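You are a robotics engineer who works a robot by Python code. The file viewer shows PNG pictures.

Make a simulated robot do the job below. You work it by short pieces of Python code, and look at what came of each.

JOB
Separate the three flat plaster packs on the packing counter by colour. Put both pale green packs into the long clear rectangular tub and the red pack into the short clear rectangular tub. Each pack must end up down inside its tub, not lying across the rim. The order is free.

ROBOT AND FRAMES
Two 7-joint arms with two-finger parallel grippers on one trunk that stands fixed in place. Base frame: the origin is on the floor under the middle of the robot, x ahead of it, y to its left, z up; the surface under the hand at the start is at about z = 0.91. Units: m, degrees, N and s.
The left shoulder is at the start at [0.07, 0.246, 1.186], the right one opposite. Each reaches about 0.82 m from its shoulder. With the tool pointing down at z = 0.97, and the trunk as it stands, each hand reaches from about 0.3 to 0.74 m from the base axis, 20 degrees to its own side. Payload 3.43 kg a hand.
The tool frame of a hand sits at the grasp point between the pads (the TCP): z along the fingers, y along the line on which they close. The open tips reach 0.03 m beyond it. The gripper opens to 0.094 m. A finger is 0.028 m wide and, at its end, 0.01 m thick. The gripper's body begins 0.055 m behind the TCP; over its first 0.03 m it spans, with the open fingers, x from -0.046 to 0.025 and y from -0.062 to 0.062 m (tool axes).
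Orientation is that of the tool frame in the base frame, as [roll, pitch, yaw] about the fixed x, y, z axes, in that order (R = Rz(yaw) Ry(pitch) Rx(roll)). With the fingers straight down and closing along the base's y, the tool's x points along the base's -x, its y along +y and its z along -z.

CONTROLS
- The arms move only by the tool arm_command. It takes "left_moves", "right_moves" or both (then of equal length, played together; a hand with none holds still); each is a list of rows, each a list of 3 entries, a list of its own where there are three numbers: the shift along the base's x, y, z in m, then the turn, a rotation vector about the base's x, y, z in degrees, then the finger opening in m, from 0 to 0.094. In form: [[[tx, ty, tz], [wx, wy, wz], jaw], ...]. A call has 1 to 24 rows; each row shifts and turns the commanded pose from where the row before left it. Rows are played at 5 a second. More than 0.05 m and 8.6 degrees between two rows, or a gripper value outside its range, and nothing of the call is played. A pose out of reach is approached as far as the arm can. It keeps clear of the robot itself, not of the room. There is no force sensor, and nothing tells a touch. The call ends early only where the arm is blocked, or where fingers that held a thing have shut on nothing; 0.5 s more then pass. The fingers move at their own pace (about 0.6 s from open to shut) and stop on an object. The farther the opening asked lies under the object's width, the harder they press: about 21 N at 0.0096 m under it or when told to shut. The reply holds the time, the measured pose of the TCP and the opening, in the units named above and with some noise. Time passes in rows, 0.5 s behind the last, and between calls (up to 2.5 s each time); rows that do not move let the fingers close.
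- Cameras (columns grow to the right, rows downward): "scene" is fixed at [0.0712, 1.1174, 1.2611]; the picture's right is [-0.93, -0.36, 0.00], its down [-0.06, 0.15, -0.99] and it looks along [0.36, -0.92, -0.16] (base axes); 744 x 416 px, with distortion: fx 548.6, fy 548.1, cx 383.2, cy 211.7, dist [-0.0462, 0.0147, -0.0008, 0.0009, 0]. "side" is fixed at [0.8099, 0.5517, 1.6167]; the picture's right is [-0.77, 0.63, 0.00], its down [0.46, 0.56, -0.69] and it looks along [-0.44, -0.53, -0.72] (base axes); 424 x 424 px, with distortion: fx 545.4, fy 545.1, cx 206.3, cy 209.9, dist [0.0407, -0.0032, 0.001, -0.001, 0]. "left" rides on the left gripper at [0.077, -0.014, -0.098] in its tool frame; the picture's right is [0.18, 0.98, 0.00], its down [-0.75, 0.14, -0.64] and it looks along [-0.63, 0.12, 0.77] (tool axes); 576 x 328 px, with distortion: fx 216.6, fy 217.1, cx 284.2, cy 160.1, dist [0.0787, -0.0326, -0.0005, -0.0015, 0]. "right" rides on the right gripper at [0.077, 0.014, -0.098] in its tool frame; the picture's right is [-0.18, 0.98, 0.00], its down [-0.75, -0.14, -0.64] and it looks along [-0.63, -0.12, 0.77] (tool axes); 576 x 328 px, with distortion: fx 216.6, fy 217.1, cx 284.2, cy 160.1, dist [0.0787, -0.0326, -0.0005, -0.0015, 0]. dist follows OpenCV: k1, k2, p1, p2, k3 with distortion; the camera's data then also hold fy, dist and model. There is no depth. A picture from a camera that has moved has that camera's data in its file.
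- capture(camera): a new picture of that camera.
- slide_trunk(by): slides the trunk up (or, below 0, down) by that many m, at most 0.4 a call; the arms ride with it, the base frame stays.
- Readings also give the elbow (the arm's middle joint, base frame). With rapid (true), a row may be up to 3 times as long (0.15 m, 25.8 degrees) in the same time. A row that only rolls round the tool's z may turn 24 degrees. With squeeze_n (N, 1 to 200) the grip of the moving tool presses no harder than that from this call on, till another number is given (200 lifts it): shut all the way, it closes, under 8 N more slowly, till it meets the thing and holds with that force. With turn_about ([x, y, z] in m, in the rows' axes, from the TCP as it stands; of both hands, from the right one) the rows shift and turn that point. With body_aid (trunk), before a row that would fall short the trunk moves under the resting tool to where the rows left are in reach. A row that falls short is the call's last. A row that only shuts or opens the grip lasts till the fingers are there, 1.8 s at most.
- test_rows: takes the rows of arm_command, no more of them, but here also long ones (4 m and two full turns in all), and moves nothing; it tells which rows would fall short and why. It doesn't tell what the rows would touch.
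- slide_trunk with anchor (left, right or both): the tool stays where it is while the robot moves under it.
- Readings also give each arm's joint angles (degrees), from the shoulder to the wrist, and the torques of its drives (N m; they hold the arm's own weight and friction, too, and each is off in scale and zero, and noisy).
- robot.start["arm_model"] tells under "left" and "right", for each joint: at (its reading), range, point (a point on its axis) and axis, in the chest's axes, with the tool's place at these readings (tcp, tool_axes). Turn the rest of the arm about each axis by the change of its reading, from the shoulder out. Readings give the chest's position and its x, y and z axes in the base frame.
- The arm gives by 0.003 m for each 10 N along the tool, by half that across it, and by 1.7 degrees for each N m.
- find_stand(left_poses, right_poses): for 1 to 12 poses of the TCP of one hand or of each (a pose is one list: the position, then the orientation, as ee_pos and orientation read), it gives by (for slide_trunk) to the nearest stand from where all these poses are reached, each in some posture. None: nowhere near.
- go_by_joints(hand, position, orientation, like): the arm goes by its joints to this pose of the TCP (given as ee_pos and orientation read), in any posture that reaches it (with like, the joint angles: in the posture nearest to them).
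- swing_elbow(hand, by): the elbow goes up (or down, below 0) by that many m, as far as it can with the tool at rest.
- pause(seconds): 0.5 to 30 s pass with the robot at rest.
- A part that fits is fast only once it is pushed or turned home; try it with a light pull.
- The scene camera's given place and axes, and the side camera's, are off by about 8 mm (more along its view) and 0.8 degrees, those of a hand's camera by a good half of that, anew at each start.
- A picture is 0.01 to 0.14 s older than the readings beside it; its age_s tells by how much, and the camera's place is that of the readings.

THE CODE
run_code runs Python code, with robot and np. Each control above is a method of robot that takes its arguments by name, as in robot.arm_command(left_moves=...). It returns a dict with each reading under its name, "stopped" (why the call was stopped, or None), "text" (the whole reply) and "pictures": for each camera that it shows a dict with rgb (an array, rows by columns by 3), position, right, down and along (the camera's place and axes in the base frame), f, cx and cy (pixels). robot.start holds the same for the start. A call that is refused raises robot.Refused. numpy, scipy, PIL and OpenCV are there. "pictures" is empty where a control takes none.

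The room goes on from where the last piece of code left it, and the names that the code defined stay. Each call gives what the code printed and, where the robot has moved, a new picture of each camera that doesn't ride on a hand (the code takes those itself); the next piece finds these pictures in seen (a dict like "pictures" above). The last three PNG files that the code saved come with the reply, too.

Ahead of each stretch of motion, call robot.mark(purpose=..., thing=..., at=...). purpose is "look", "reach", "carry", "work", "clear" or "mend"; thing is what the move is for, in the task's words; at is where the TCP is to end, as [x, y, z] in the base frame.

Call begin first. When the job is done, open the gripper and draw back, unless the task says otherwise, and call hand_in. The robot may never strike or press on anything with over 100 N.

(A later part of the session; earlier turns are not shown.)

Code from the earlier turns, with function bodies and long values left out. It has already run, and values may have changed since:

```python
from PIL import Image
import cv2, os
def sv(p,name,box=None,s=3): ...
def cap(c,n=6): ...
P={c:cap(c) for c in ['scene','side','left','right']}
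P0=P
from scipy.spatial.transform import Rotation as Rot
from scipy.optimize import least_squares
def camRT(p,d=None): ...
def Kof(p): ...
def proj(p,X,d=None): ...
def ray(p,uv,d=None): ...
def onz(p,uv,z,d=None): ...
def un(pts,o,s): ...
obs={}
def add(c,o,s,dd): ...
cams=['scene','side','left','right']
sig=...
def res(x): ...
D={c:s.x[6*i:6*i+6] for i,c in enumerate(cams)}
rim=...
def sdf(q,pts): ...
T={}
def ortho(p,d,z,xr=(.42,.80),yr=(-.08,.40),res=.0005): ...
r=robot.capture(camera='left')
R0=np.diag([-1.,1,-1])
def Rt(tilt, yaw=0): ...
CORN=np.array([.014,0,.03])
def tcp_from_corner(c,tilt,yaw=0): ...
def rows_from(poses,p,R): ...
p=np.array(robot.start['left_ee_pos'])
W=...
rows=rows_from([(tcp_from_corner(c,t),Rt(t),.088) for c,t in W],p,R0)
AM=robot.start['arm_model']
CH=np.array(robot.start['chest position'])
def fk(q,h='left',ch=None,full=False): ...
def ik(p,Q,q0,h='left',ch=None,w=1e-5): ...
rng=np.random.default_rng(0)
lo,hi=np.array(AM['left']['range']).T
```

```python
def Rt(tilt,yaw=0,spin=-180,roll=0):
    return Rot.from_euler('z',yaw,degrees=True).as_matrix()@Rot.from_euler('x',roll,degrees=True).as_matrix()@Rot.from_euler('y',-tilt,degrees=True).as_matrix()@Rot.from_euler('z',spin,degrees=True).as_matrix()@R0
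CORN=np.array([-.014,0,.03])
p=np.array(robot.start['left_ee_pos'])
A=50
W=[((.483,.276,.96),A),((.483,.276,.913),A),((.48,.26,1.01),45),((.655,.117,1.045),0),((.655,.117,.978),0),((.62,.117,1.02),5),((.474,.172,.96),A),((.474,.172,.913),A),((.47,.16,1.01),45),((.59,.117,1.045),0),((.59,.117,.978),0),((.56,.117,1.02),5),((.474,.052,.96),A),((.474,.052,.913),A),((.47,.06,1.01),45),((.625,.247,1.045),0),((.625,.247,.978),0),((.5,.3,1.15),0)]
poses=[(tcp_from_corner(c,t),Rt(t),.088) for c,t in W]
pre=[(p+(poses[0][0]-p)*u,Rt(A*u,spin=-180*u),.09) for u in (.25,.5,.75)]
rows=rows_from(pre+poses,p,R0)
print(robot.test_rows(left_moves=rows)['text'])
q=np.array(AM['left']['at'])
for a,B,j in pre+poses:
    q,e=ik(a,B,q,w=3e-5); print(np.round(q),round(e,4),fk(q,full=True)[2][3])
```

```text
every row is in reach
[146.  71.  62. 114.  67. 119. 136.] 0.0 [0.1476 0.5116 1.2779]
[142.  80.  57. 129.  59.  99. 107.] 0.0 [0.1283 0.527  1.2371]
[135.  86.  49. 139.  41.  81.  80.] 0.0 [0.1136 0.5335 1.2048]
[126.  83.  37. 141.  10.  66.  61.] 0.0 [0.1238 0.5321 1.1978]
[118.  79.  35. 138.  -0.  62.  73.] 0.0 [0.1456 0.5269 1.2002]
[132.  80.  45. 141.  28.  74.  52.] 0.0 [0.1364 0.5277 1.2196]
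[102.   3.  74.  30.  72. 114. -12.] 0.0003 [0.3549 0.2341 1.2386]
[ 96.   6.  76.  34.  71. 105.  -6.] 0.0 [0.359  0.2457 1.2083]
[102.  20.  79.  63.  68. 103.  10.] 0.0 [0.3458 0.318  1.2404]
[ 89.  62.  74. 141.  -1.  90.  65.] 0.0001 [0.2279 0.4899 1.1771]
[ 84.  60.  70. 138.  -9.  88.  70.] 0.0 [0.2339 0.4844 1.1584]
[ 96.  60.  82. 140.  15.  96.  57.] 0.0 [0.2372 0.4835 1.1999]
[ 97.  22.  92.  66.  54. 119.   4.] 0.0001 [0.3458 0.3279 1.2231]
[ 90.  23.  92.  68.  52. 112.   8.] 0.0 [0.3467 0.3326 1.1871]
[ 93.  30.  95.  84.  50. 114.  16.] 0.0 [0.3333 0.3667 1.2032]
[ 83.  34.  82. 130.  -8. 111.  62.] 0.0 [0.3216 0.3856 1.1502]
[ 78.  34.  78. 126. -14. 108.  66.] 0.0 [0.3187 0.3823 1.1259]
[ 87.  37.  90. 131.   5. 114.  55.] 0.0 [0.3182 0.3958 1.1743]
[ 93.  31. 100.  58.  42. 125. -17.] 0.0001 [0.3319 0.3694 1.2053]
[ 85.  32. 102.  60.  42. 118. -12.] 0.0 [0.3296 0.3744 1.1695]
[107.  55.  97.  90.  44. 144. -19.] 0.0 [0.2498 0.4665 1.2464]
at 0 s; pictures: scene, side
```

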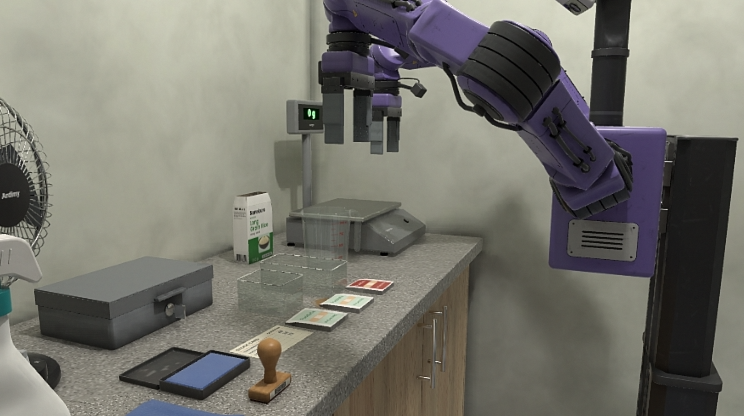

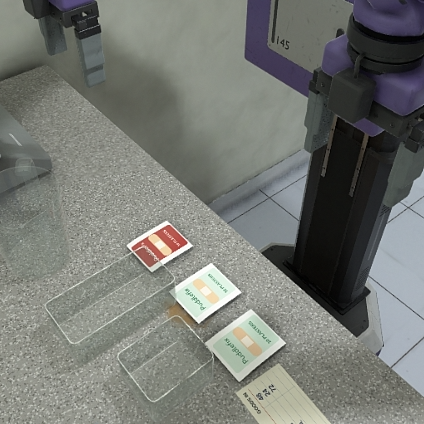

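```python
A=48
p0=np.array(robot.start['left_ee_pos'])
goal=tcp_from_corner((.484,.276,.95),A)
w=np.r_[.35,.7,np.ones(20),.7,.35]; u=np.cumsum(w)/w.sum()
tt=np.arange(1,25)/24; up=tt*tt*(3-2*tt)
poses=[(p0+(goal-p0)*b,Rt(A*a,spin=-180*a),.088 if i>10 else .094) for i,(a,b) in enumerate(zip(u,up))]
rows=rows_from(poses,p0,R0)
print(max(np.linalg.norm(r[1]) for r in rows))
tr=robot.test_rows(left_moves=rows)['text']; print(tr)
if tr.startswith('every'):
    robot.mark(purpose='reach',thing='first pale green plaster pack',at=[float(v) for v in tcp_from_corner((.484,.276,.9125),A)])
    r=robot.arm_command(left_moves=rows); print(r['text']); print(goal)
    CMD=[goal.copy(),Rt(A)]
    P1={c:cap(c,4) for c in ['scene','side','left','right']}
    sv(P1['left'],'left.png',None,2.5)
    sv(P1['scene'],'scene.png',(220,220,420,350),6)
    sv(P1['side'],'side.png',(110,200,350,424),5)
```

```text
8.428944742405635
every row is in reach
t: 5.5
left_ee_pos: [0.4694, 0.2755, 0.9791]
left_orientation: [180.0, -47.9, -0.1]
left_opening: 0.0879
left_joint angles: [126.1, 81.9, 36.0, 140.2, 12.0, 65.4, 61.5]
left_joint torques: [5.18, -5.45, 5.92, 1.17, -0.86, -0.49, 0.04]
left_elbow: [0.1339, 0.5341, 1.2006]
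right_ee_pos: [0.526, -0.0847, 1.225]
right_orientation: [-180.0, 0.0, 179.9]
right_opening: 0.0941
right_joint angles: [152.4, 1.3, 29.8, 74.0, 15.9, -99.1, 58.7]
right_joint torques: [12.12, 5.08, 0.97, -9.95, 0.17, -0.19, 0.01]
right_elbow: [0.2277, -0.2354, 1.433]
left joints allow a turn about the tool's z of: [350.0, -110.0]
trunk travel left (down, up): [-0.766, 0.074]
chest position: [-0.0011, 0.0003, 1.1871]
chest axes: [[1.0, 0.0, -0.0002], [0.0, 1.0, 0.0], [0.0002, 0.0, 1.0]]
[0.4711 0.276  0.9805]
at 5 s; pictures: scene, side, left.png, scene.png, side.png
```

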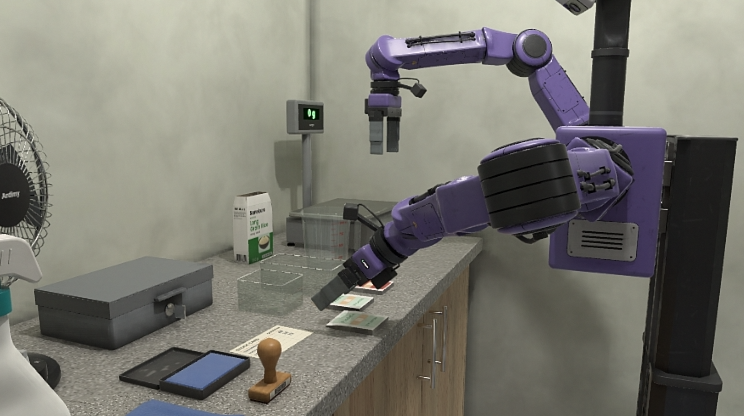

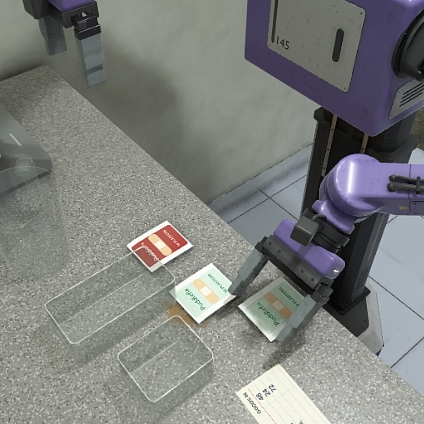

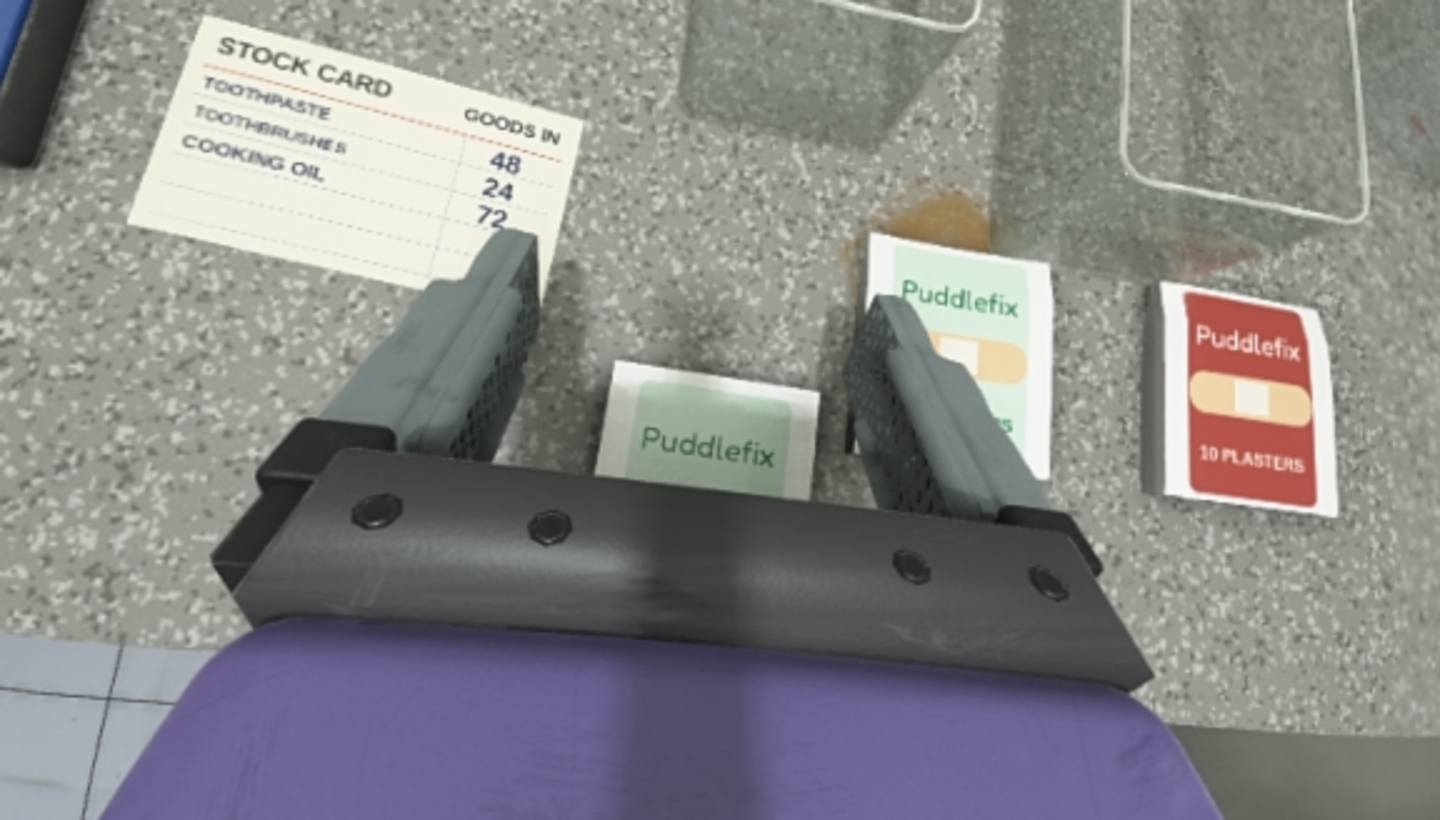

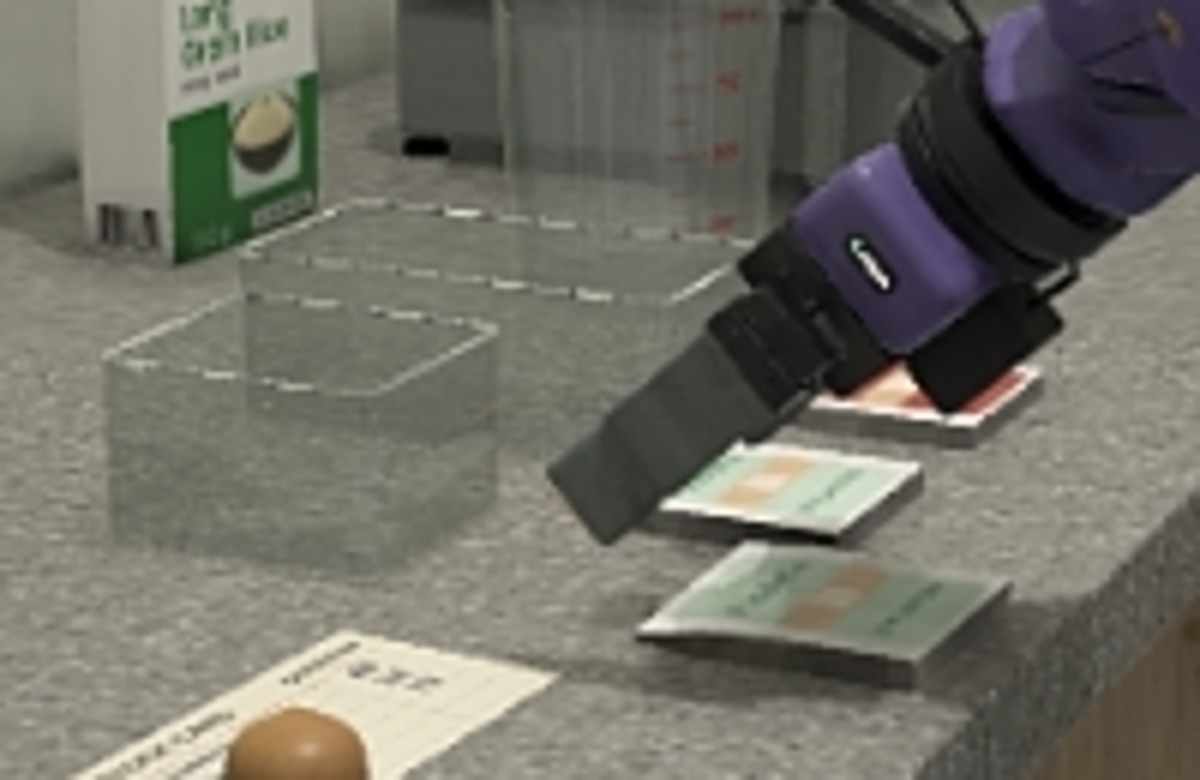

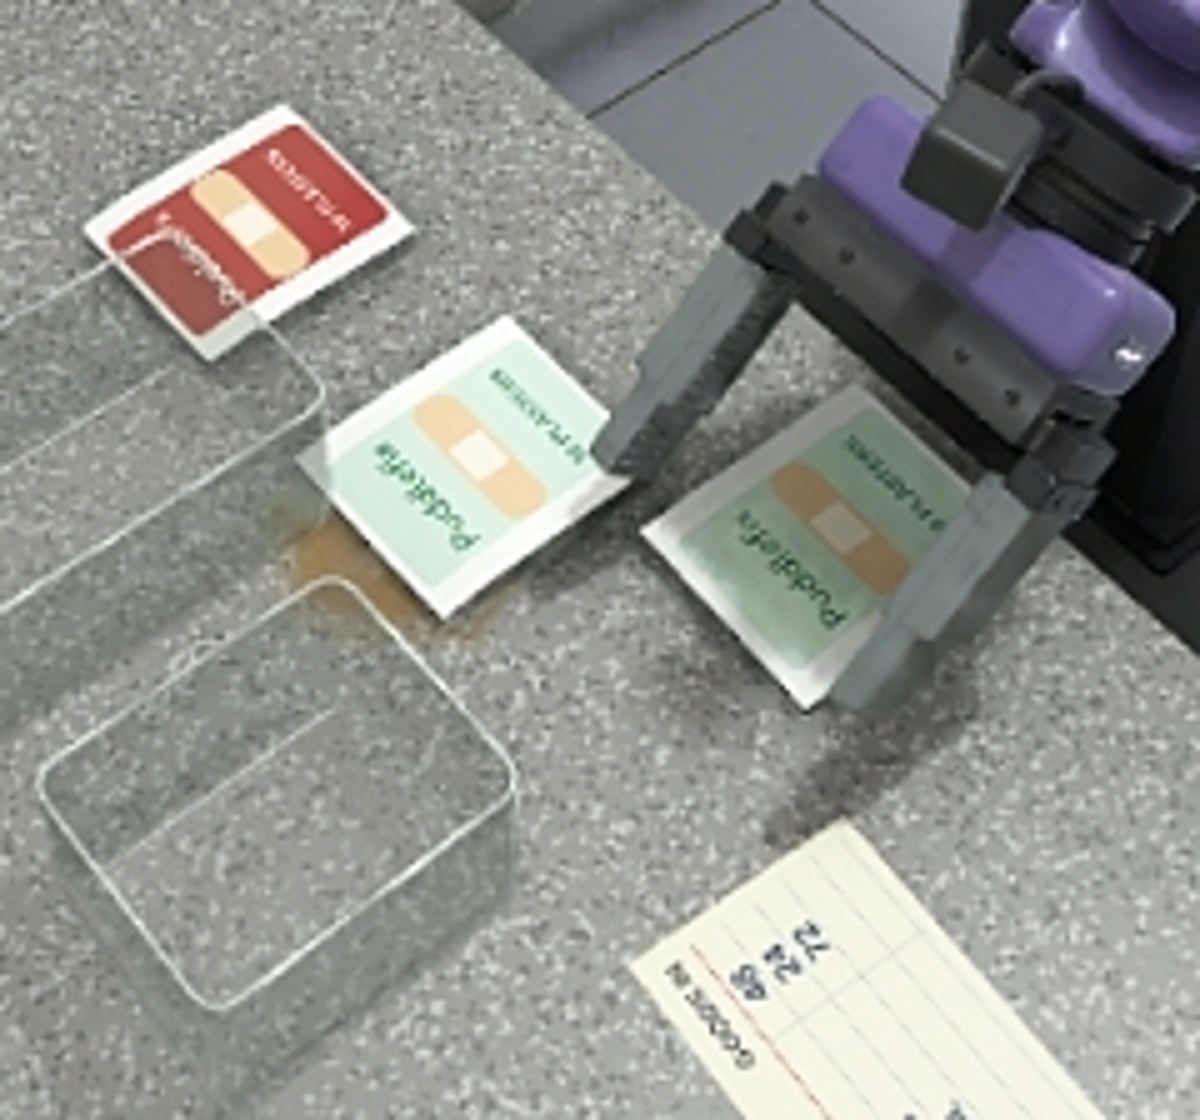

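```python
P1b={c:cap(c,6) for c in ['scene','side','left']}
for c in P1b: print(c,np.abs(cv2.GaussianBlur(P1b[c]['rgb']-P1[c]['rgb'],(5,5),1)).max(), P1b[c]['position'])
obs1={k:dict(v) for k,v in obs.items()}
obs=obs1
add('left1',(0,0),2.5,dict(r0=(1338,516),r1=(1164,495),r2=(1161,282),r3=(1316,309),a0=(1050,480),a2=(869,232),a3=(1049,264),c3=(584,123),rc=(1251,399),n2=(615,360),n3=(819,393)))
add('side1',(110,200),5,dict(n0=(861,384),n3=(640,529),n2=(805,710),nc=(841,528)))
add('scene1',(220,220),6,dict(n0=(1012,581),n1=(918,661),n2=(636,634),nc=(835,596),fL0=(606,547),fL1=(545,474)))
V={'scene':('scene',P0['scene']),'side':('side',P0['side']),'left':('left',P0['left']),'right':('right',P0['right']),'left1':('left',P1b['left']),'side1':('side',P1b['side']),'scene1':('scene',P1b['scene'])}
def tri(o,DD=None):
    DD=DD or D
    M=np.zeros((3,3)); b=np.zeros(3)
    for v,uv in o.items():
        c,p=V[v]; t,d=ray(p,[uv],DD[c]); d=d[0]; m=np.eye(3)-np.outer(d,d); M+=m; b+=m@t
    return np.linalg.solve(M,b)
def BA(known={}):
    keys=[k for k in obs if len(obs[k])>1 or k in known]
    X0=np.array([known[k] if k in known else tri(obs[k]) for k in keys])
    def res(x):
        DD={c:x[6*i:6*i+6] for i,c in enumerate(cams)}; XX=x[24:].reshape(-1,3)
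        r=[DD[c]/np.array(sig[c]) for c in cams]
        for k,Xk in zip(keys,XX):
            for v,uv in obs[k].items(): r.append((proj(V[v][1],Xk,DD[V[v][0]])[0]-uv)/0.4)
            if k in known: r.append((Xk-known[k])/.001)
        return np.concatenate(r)
    s=least_squares(res,np.r_[np.concatenate([D[c] for c in cams]),X0.ravel()])
    print('rms',np.std(s.fun[24:])*.4)
    return {c:s.x[6*i:6*i+6] for i,c in enumerate(cams)},dict(zip(keys,s.x[24:].reshape(-1,3)))
D,X=BA()
for c in cams: print(c,D[c][:3],np.degrees(D[c][3:]))
for k in X: print(k,X[k])
def toolpose(p):
    R,t=camRT(p); Rc0,tc0=camRT(P0['left'])
    Rct=R0.T@Rc0
    Q=R@Rct.T
    return t-Q@np.array([.077,-.014,-.098]),Q
tp=np.array(r['left_ee_pos']); Q=Rot.from_euler('xyz',r['left_orientation'],degrees=True).as_matrix()
print(toolpose(P1b['left'])[0],toolpose(P0['left'])[0])
F=np.array([[sx*.014,sy*(.044+o),.03] for sx in(-1,1) for sy in(-1,1) for o in (0,.01)])
def over(p,d,pts,name,box,s):
    im=np.array(Image.fromarray(np.asarray(p['rgb'],np.uint8)).crop(box).resize((int((box[2]-box[0])*s),int((box[3]-box[1])*s)),Image.BICUBIC))
    for uv in proj(p,pts,d):
        c=(uv+.5-box[:2])*s-.5; cv2.circle(im,(int(round(c[0])),int(round(c[1]))),2,(255,0,255),-1)
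    Image.fromarray(im).save(name)
over(P1b['left'],D['left'],tp+F@Q.T,'left.png',(150,70,430,220),5)
over(P1b['scene'],D['scene'],tp+F@Q.T,'scene.png',(295,265,405,345),10)
over(P1b['side'],D['side'],tp+F@Q.T,'side.png',(210,250,330,360),9)
```

```text
scene 1.0672211366758673 [0.0712 1.1174 1.2611]
side 0.9965125685002905 [0.8099 0.5517 1.6167]
left 12.367175362994303 [0.4482 0.2879 1.1029]
rms 0.23408385994405523
scene [ 0.0062 -0.0029 -0.0069] [-0.0043  0.1528 -0.3985]
side [0.0011 0.0014 0.0015] [-0.4013 -0.1916  0.0339]
left [0.0004 0.0015 0.0006] [-0.0724  0.2474  0.2546]
right [ 0.0011 -0.0046  0.0013] [ 0.2727 -0.0355 -0.1546]
r0 [0.4633 0.0175 0.9172]
r1 [0.4629 0.0911 0.9166]
r2 [0.5465 0.0911 0.9151]
r3 [0.547  0.0182 0.9133]
a0 [0.4626 0.1375 0.9178]
a1 [0.4624 0.2105 0.916 ]
a2 [0.5471 0.2112 0.9143]
a3 [0.5469 0.137  0.9132]
b0 [0.4717 0.2421 0.9167]
b1 [0.4715 0.3154 0.9161]
b2 [0.5604 0.3153 0.9114]
b3 [0.5608 0.2416 0.9152]
c0 [0.4979 0.3279 0.9063]
c3 [0.5725 0.3221 0.9076]
rc [0.5043 0.054  0.9166]
ac [0.5035 0.1739 0.9165]
bc [0.5127 0.2787 0.9168]
n2 [0.4853 0.2992 0.9112]
n3 [0.4829 0.2253 0.9158]
n0 [0.3948 0.23   0.9172]
nc [0.4378 0.2648 0.9183]
[0.4695 0.2738 0.9801] [0.4304 0.327  1.2634]
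at 5 s; pictures: left.png, scene.png, side.png
```

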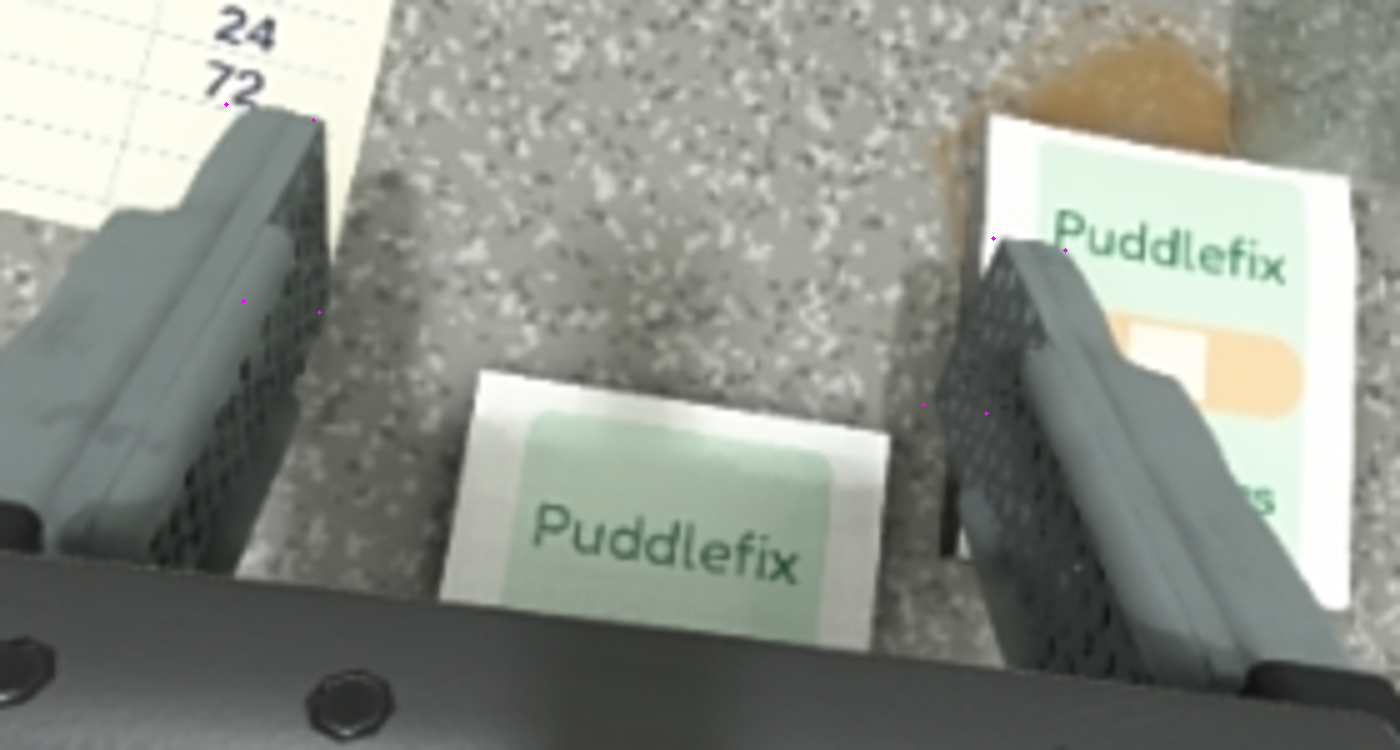

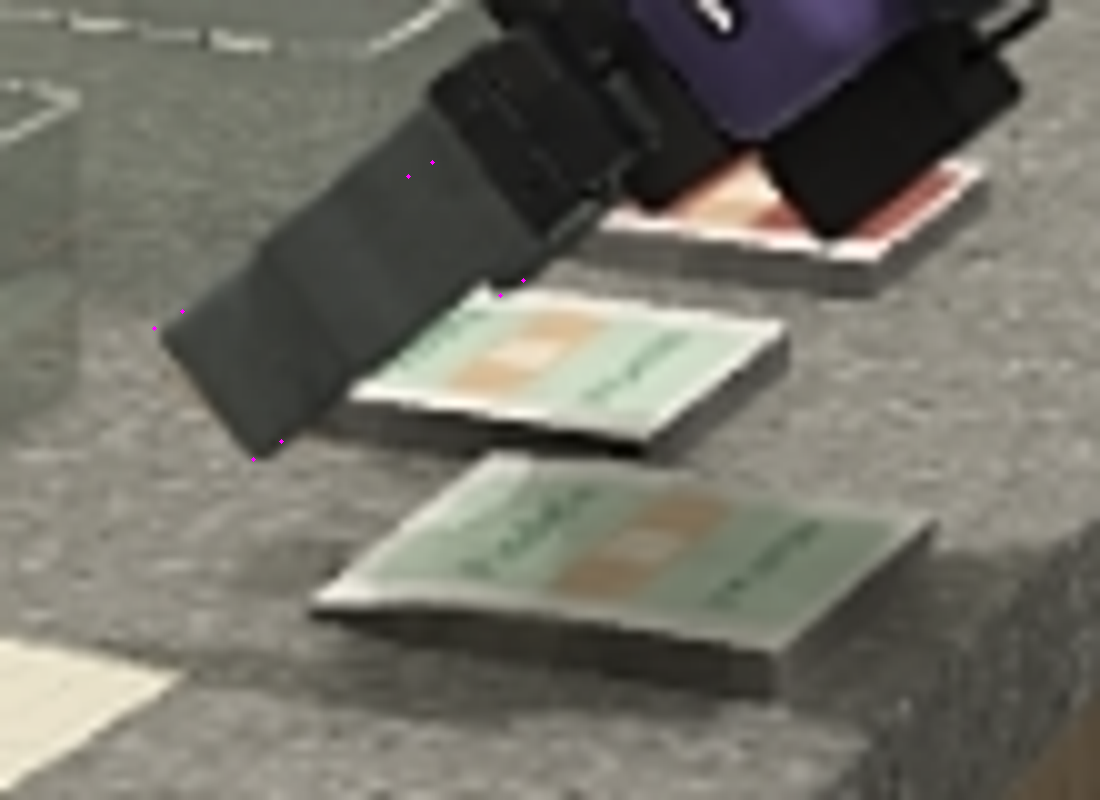

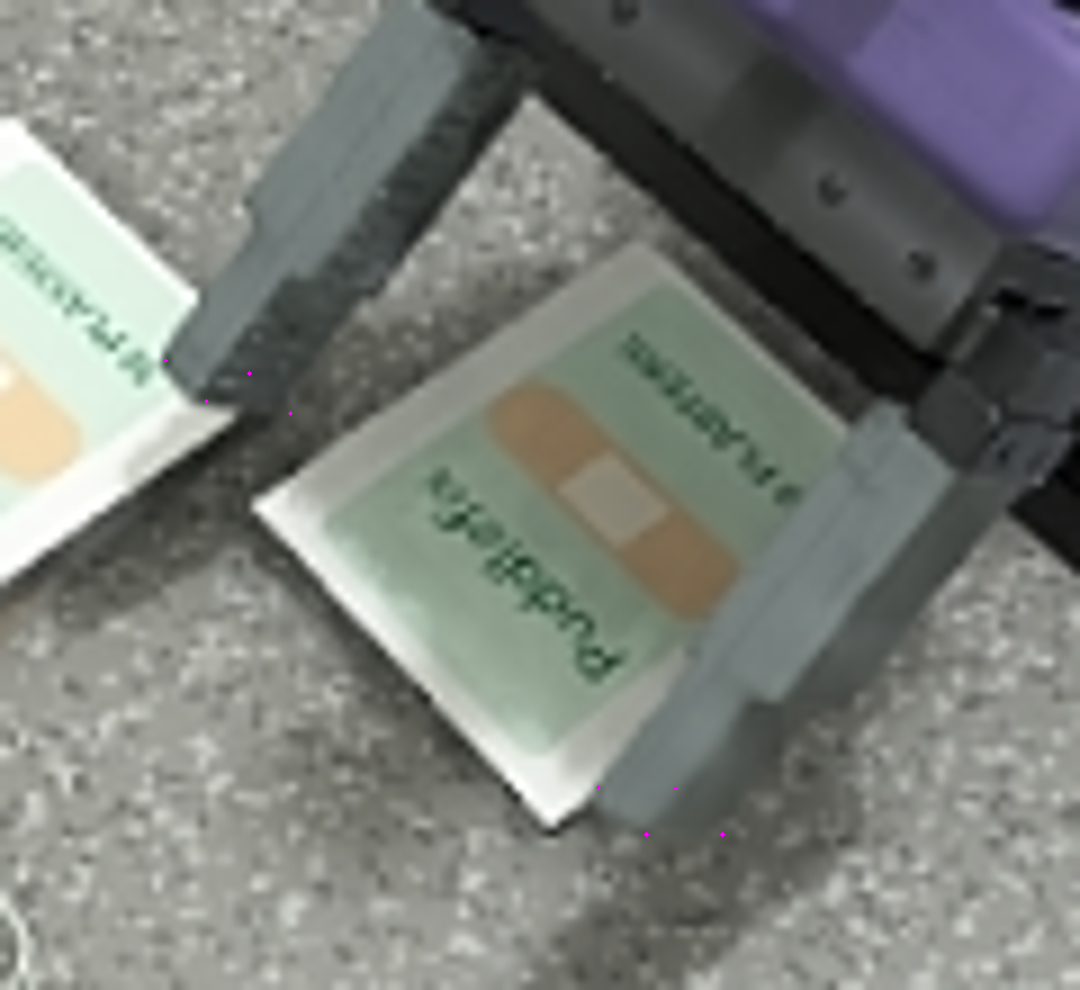

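```python
def ncc_z(pa,da,pb,db,xr,yr,zs):
    out=[]
    for z in zs:
        a=ortho(pa,da,z,xr,yr).astype(float).mean(2); b=ortho(pb,db,z,xr,yr).astype(float).mean(2)
        a=cv2.GaussianBlur(a,(0,0),1.5)-cv2.GaussianBlur(a,(0,0),8); b=cv2.GaussianBlur(b,(0,0),1.5)-cv2.GaussianBlur(b,(0,0),8)
        out.append(np.corrcoef(a.ravel(),b.ravel())[0,1])
    i=np.argmax(out); return round(zs[i],4),round(out[i],2)
zs=np.arange(.900,.925,.00025)
for nm,xr,yr in [('card',(.53,.57),(.33,.43)),('table',(.50,.56),(.24,.31)),('table2',(.40,.45),(.02,.11)),('table3',(.46,.53),(.10,.125)),('table4',(.41,.48),(.42,.46)),('red',(.47,.52),(.025,.085))]:
    print(nm,ncc_z(P1b['left'],D['left'],P1b['side'],D['side'],xr,yr,zs),ncc_z(P1b['left'],D['left'],P1b['scene'],D['scene'],xr,yr,zs))
# thickness in the scene view
for top,bot in [((777,654),(777,699)),((876,258),(876,297)),((647,440),(647,470))]:
    a=onz(P1b['scene'],[un(top,(295,265),10)],.9168,D['scene'])[0]
    zz=np.linspace(.9,.917,171); v=proj(P1b['scene'],np.c_[np.full(171,a[0]),np.full(171,a[1]),zz],D['scene'])[:,1]
    print(a,zz[np.argmin(abs(v-un(bot,(295,265),10)[1]))])
print(onz(P1b['left'],un([(480,369),(890,435),(440,598),(870,645)],(150,70),5),.9135,D['left']))
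print(onz(P1b['left'],un([(440,598),(870,645)],(150,70),5),.9168,D['left']))
print('edge',onz(P1b['left'],un([(20,637),(200,652),(1230,727),(1420,738)],(0,0),2.5),.908,D['left']))
print('edge',onz(P1b['side'],un([(470,10),(700,213),(1190,648)],(110,200),5),.908,D['side']))
T={}
rim['long']['left1']=un([(1128,20),(1125,130),(1135,175),(1200,192),(1300,212),(1352,219),(1365,200),(1360,100),(1352,20)],(0,0),2.5)
rim['short']['left1']=un([(840,4),(900,16),(955,27),(977,10)],(0,0),2.5)
def fitrim():
  for n,o in rim.items():
    c0=onz(P['side'],o['side'],0.97,D['side']).mean(0)
    f=lambda q:np.concatenate([sdf(q,onz(V[c][1],uv,q[5],D[V[c][0]]))*(0.3 if c=='scene' else 1) for c,uv in o.items()])
    s=least_squares(f,[c0[0],c0[1],.17 if n=='long' else .1,.085,0,.975,.01]); T[n]=s.x
    print(n,s.x,np.std(s.fun))
fitrim()
sv(P1b['left'],'left.png',(380,0,576,220),5)
```

```text
card (np.float64(0.9072), np.float64(0.39)) (np.float64(0.907), np.float64(0.54))
table (np.float64(0.9072), np.float64(0.92)) (np.float64(0.907), np.float64(0.59))
table2 (np.float64(0.9075), np.float64(0.71)) (np.float64(0.9067), np.float64(0.32))
table3 (np.float64(0.9072), np.float64(0.78)) (np.float64(0.9135), np.float64(0.08))
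table4 (np.float64(0.9065), np.float64(0.55)) (np.float64(0.9062), np.float64(0.48))
red (np.float64(0.917), np.float64(0.97)) (np.float64(0.918), np.float64(0.32))
[0.3971 0.3028 0.9168] 0.9087000000000001
[0.4623 0.0892 0.9168] 0.9083
[0.4609 0.2118 0.9168] 0.9109
[[0.4848 0.299  0.9135]
 [0.4836 0.2243 0.9135]
 [0.445  0.3    0.9135]
 [0.4457 0.2246 0.9135]]
[[0.4451 0.2997 0.9168]
 [0.4457 0.2257 0.9168]]
edge [[ 0.3814  0.4514  0.908 ]
 [ 0.3813  0.4041  0.908 ]
 [ 0.3816  0.0558  0.908 ]
 [ 0.3804 -0.0367  0.908 ]]
edge [[0.3802 0.0172 0.908 ]
 [0.3805 0.1404 0.908 ]
 [0.3815 0.3544 0.908 ]]
long [ 0.6312  0.119   0.1689  0.0824 -0.0014  0.9697  0.0083] 0.0005370972672083784
short [0.6307 0.2489 0.0989 0.0831 0.0008 0.9697 0.0075] 0.0005337777610658356
at 5 s; pictures: left.png
```

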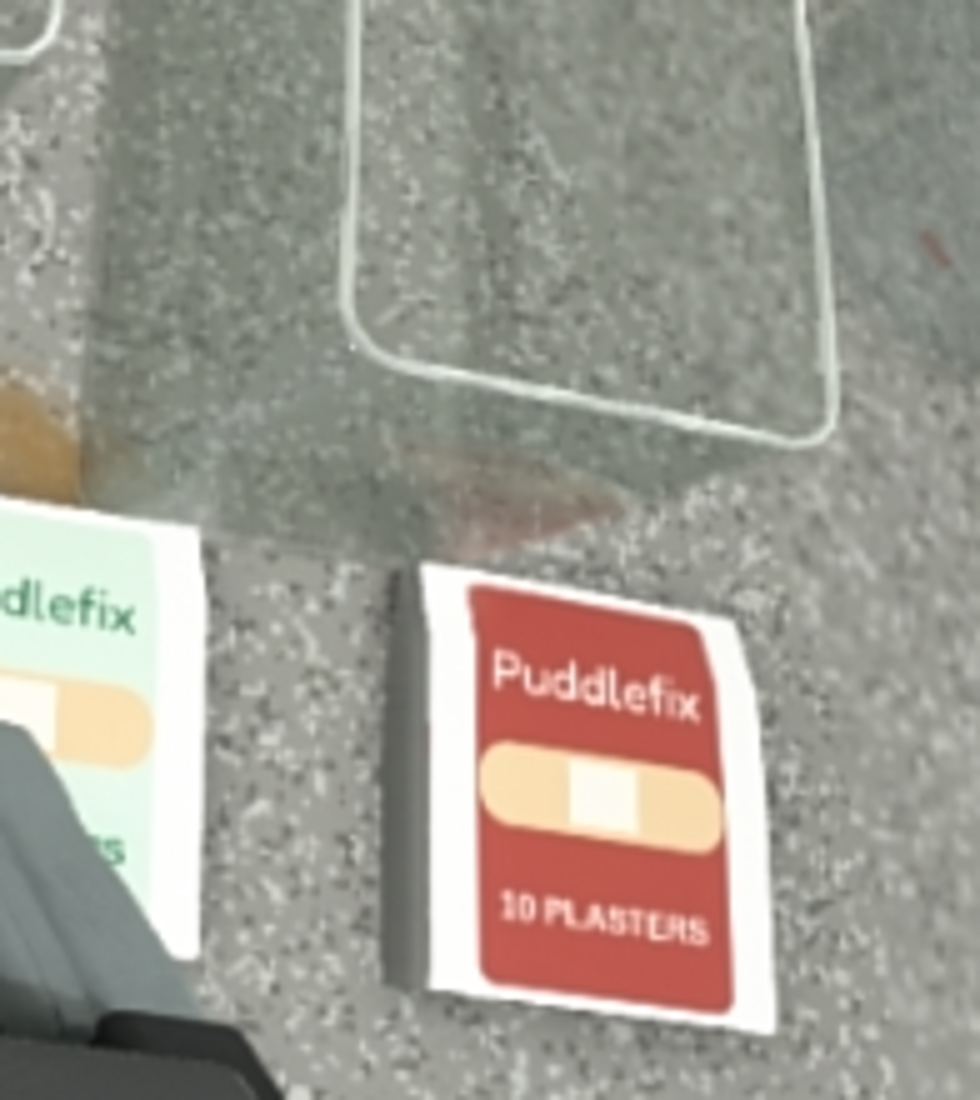

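```python
def eul(Q): return [float(v) for v in Rot.from_matrix(Q).as_euler('xyz',degrees=True)]
ZT=.9072
G=tcp_from_corner((.407,.265,ZT+.001),A,-1.7)
W=[(G,Rt(A,-1.7)),(G+[.01,0,.025],Rt(A,-1.7)),(tcp_from_corner((.65,.119,.974),0),Rt(0)),(tcp_from_corner((.473,.054,.908),A),Rt(A))]
print(robot.find_stand(left_poses=[[float(v) for v in a]+eul(B) for a,B in W])['text'])
for dz in (0,.04,.06,.07):
    q=np.array(r['left_joint angles'])
    for a,B in W:
        q,e=ik(a,B,q,ch=CH+[0,0,dz],w=2e-5); print(dz,np.round(q),round(e,4))
print(robot.test_rows(left_moves=rows_from([(W[1][0],W[1][1],.088),(G,W[0][1],.088)],*CMD))['text'])
```

```text
by: None
0 [124.  87.  24. 144.  -3.  62.  67.] 0.0303
0 [134.  87.  22. 144.   9.  63.  60.] 0.033
0 [ 97.   8.  73.  39.  75. 103.  -3.] 0.0001
0 [ 88.  32.  70. 126.  -4. 102.  75.] 0.0
0.04 [113.  84.  25. 144. -17.  65.  77.] 0.0067
0.04 [119.  85.  26. 144.  -8.  63.  71.] 0.0141
0.04 [ 90.   8.  80.  38.  66. 101.  -2.] 0.0001
0.04 [ 80.  31.  70. 122. -11. 100.  75.] 0.0001
0.06 [108.  81.  27. 143. -22.  66.  81.] 0.0
0.06 [112.  84.  28. 144. -14.  65.  75.] 0.0023
0.06 [ 87.   8.  84.  37.  62. 101.  -2.] 0.0001
0.06 [ 75.  31.  71. 120. -15. 100.  74.] 0.0
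0.07 [105.  79.  28. 141. -24.  66.  84.] 0.0
0.07 [109.  83.  29. 143. -17.  65.  77.] 0.0
0.07 [ 86.   7.  85.  36.  61. 100.  -2.] 0.0001
0.07 [ 74.  31.  70. 119. -16.  99.  75.] 0.0001
left hand would fall short: row 1, 2 (row 1: joint 4 at its end (1 is at the shoulder); short by 0.048 m and 1.0 degrees; the last pose is in reach with the trunk moved by -0.3 m; with body_aid the robot looks for a place from which the rows are in reach)
at 5 s; pictures: scene, side
```

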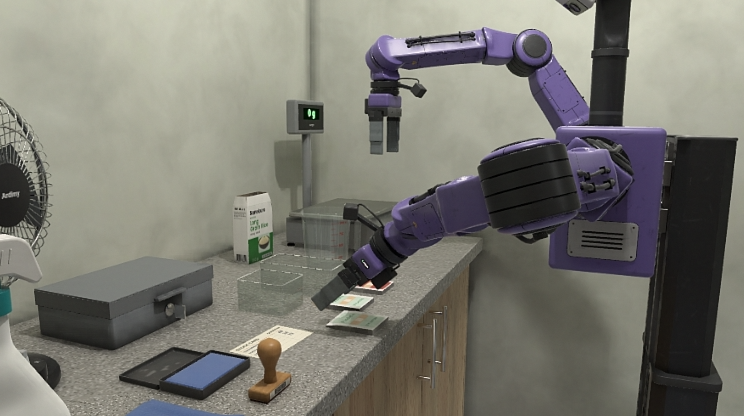

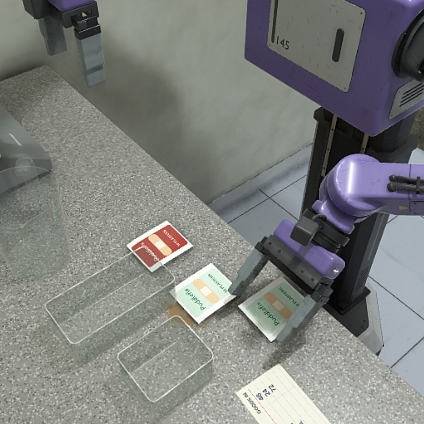

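```python
AB=40
G=tcp_from_corner((.407,.265,ZT+.001),AB,-1.7)
robot.mark(purpose='reach',thing='first pale green plaster pack',at=[float(v) for v in G])
r=robot.slide_trunk(by=.07,anchor='left'); print(r['text'])
P2={c:cap(c,4) for c in ['side','left']}
print(toolpose(P2['left']))
from scipy.interpolate import CubicSpline, PchipInterpolator
def state(p,Q):
    # corner position, tilt, yaw
    y=Q[:,1]; yaw=np.degrees(np.arctan2(y[0],-y[1])); z=Rot.from_euler('z',-yaw,degrees=True).apply(Q[:,2])
    return np.r_[p+Q@CORN,np.degrees(np.arctan2(z[0],-z[2])),yaw]
def path(S,n,jaw,ease=(1,1)):
    S=np.array(S,float); d=np.diff(S,axis=0)
    L=np.r_[0,np.cumsum(np.sqrt((d[:,:3]**2).sum(1)+((d[:,3:5]*.0025)**2).sum(1)))]
    f=PchipInterpolator(L/L[-1],S); t=(np.arange(n)+.5)/n
    w=np.minimum(1,np.minimum(t/.3+.1 if ease[0] else 1,(1-t)/.35+.08 if ease[1] else 1))*np.ones(n); u=np.cumsum(w)/w.sum()
    J=np.broadcast_to(jaw,(n,))
    return [(tcp_from_corner(s[:3],s[3],s[4]),Rt(s[3],s[4]),j) for s,j in zip(f(np.minimum(u,1)),J)]
def meas(r): return np.array(r['left_ee_pos']),Rot.from_euler('xyz',r['left_orientation'],degrees=True).as_matrix()
cur=toolpose(P2['left']); s0=state(*cur); print(s0,state(*meas(r)))
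poses=path([s0,(.44,.2645,.932,42,-1.7),(.407,.265,ZT+.001,AB,-1.7)],9,.088)
print(robot.test_rows(left_moves=rows_from(poses,*cur))['text'])
over(P2['left'],D['left'],np.array([X[k] for k in X if k[0]!='b']),'left.png',(150,60,576,230),3)
```

```text
t: 7.4
left_ee_pos: [0.4686, 0.2757, 0.9797]
left_orientation: [179.9, -47.9, 0.0]
left_opening: 0.0879
left_joint angles: [113.5, 74.2, 34.1, 134.5, -2.9, 60.5, 78.6]
left_joint torques: [6.66, -3.47, 6.07, 1.93, -0.66, -0.16, -0.07]
left_elbow: [0.1667, 0.5172, 1.2702]
right_ee_pos: [0.5252, -0.0838, 1.2953]
right_orientation: [-180.0, 0.0, 179.9]
right_opening: 0.0941
right_joint angles: [152.5, 1.1, 29.6, 73.8, 16.2, -99.2, 58.7]
right_joint torques: [12.76, 4.79, 0.88, -10.11, 0.19, -0.22, 0.03]
right_elbow: [0.2244, -0.2383, 1.5023]
trunk travel left (down, up): [-0.836, 0.004]
chest position: [-0.0007, 0.0004, 1.2554]
chest axes: [[1.0, 0.0, -0.0001], [0.0, 1.0, -0.0002], [0.0001, 0.0002, 1.0]]
(array([0.469 , 0.2742, 0.9798]), array([[ 0.669 , -0.0012,  0.7433],
       [ 0.0005, -1.    , -0.0021],
       [ 0.7433,  0.0018, -0.6689]]))
[ 0.482   0.2741  0.9494 48.014  -0.0682] [ 0.4815  0.2756  0.9492 47.9001 -0.0742]
every row is in reach
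at 7 s; pictures: scene, side, left.png
```

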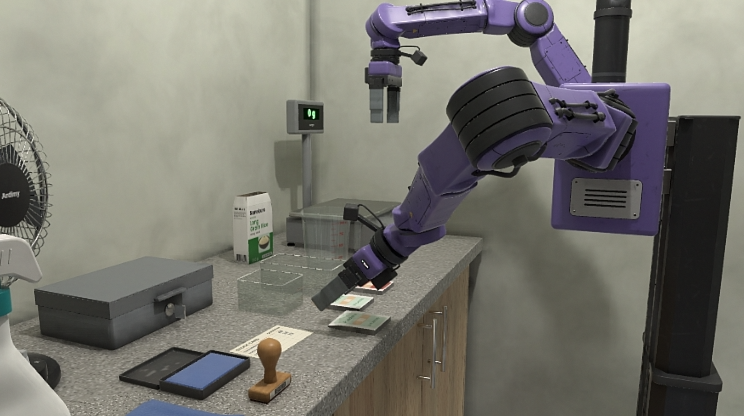

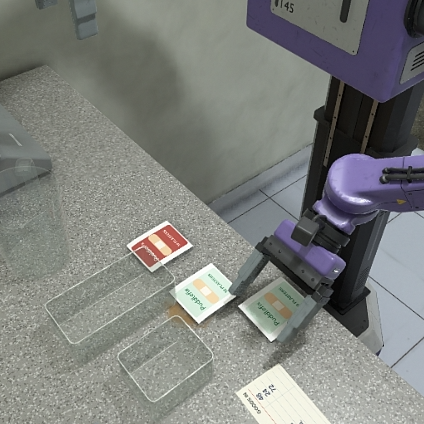

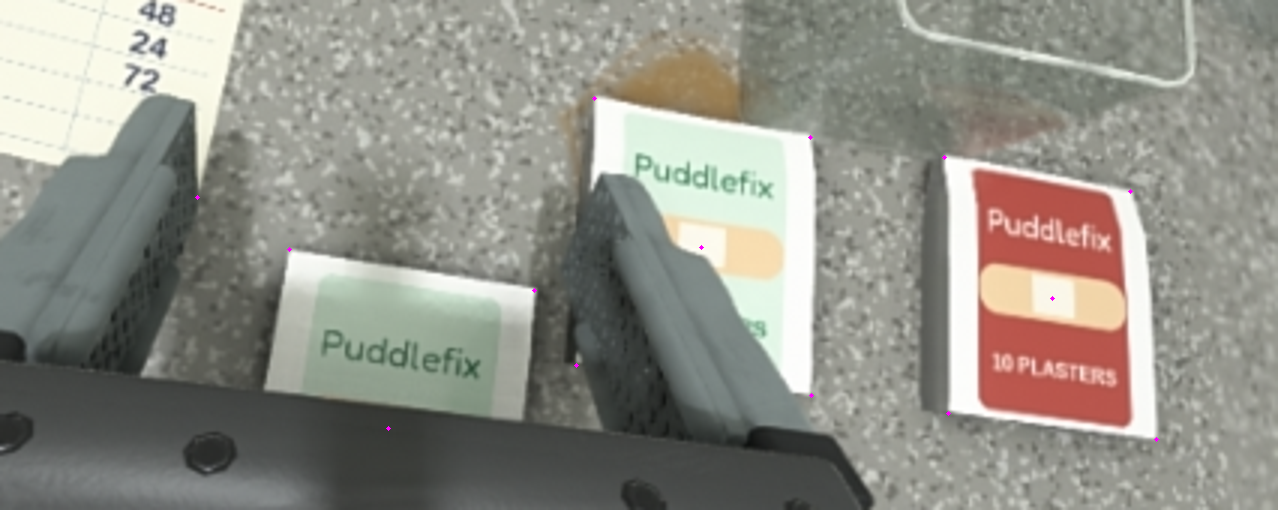

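```python
def short(r): print({k:r[k] for k in ['t','stopped','left_ee_pos','left_orientation','left_opening','left_joint angles','left_joint torques','chest position']})
r=robot.arm_command(left_moves=rows_from(poses,*cur)); short(r)
def look(n=4):
    global PP,cur
    PP={c:cap(c,n) for c in ['scene','side','left']}
    cur=toolpose(PP['left']); print('state',state(*cur))
def fingers(o): return cur[0]+np.array([[sx*.014,sy*(o/2+e),.03] for sx in(-1,1) for sy in(-1,1) for e in (0,.01)])@cur[1].T
look()
over(PP['left'],D['left'],np.r_[fingers(.088),[X['n2'],X['n3'],X['n0']]],'left.png',(150,20,430,220),4)
over(PP['scene'],D['scene'],fingers(.088),'scene.png',(305,275,415,355),10)
over(PP['side'],D['side'],fingers(.088),'side.png',(225,240,345,350),9)
```

```text
{'t': 9.7, 'stopped': None, 'left_ee_pos': [0.4007, 0.2675, 0.9418], 'left_orientation': [-179.9, -41.0, -1.6], 'left_opening': 0.0879, 'left_joint angles': [111.2, 79.3, 27.9, 140.9, -7.0, 63.1, 75.5], 'left_joint torques': [1.14, -2.63, 0.27, 3.95, 1.25, 0.33, -0.09], 'chest position': [0.0004, -0.0011, 1.256]}
state [ 0.4097  0.2661  0.9108 40.9838 -1.7445]
at 10 s; pictures: scene, side, left.png, scene.png, side.png
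```

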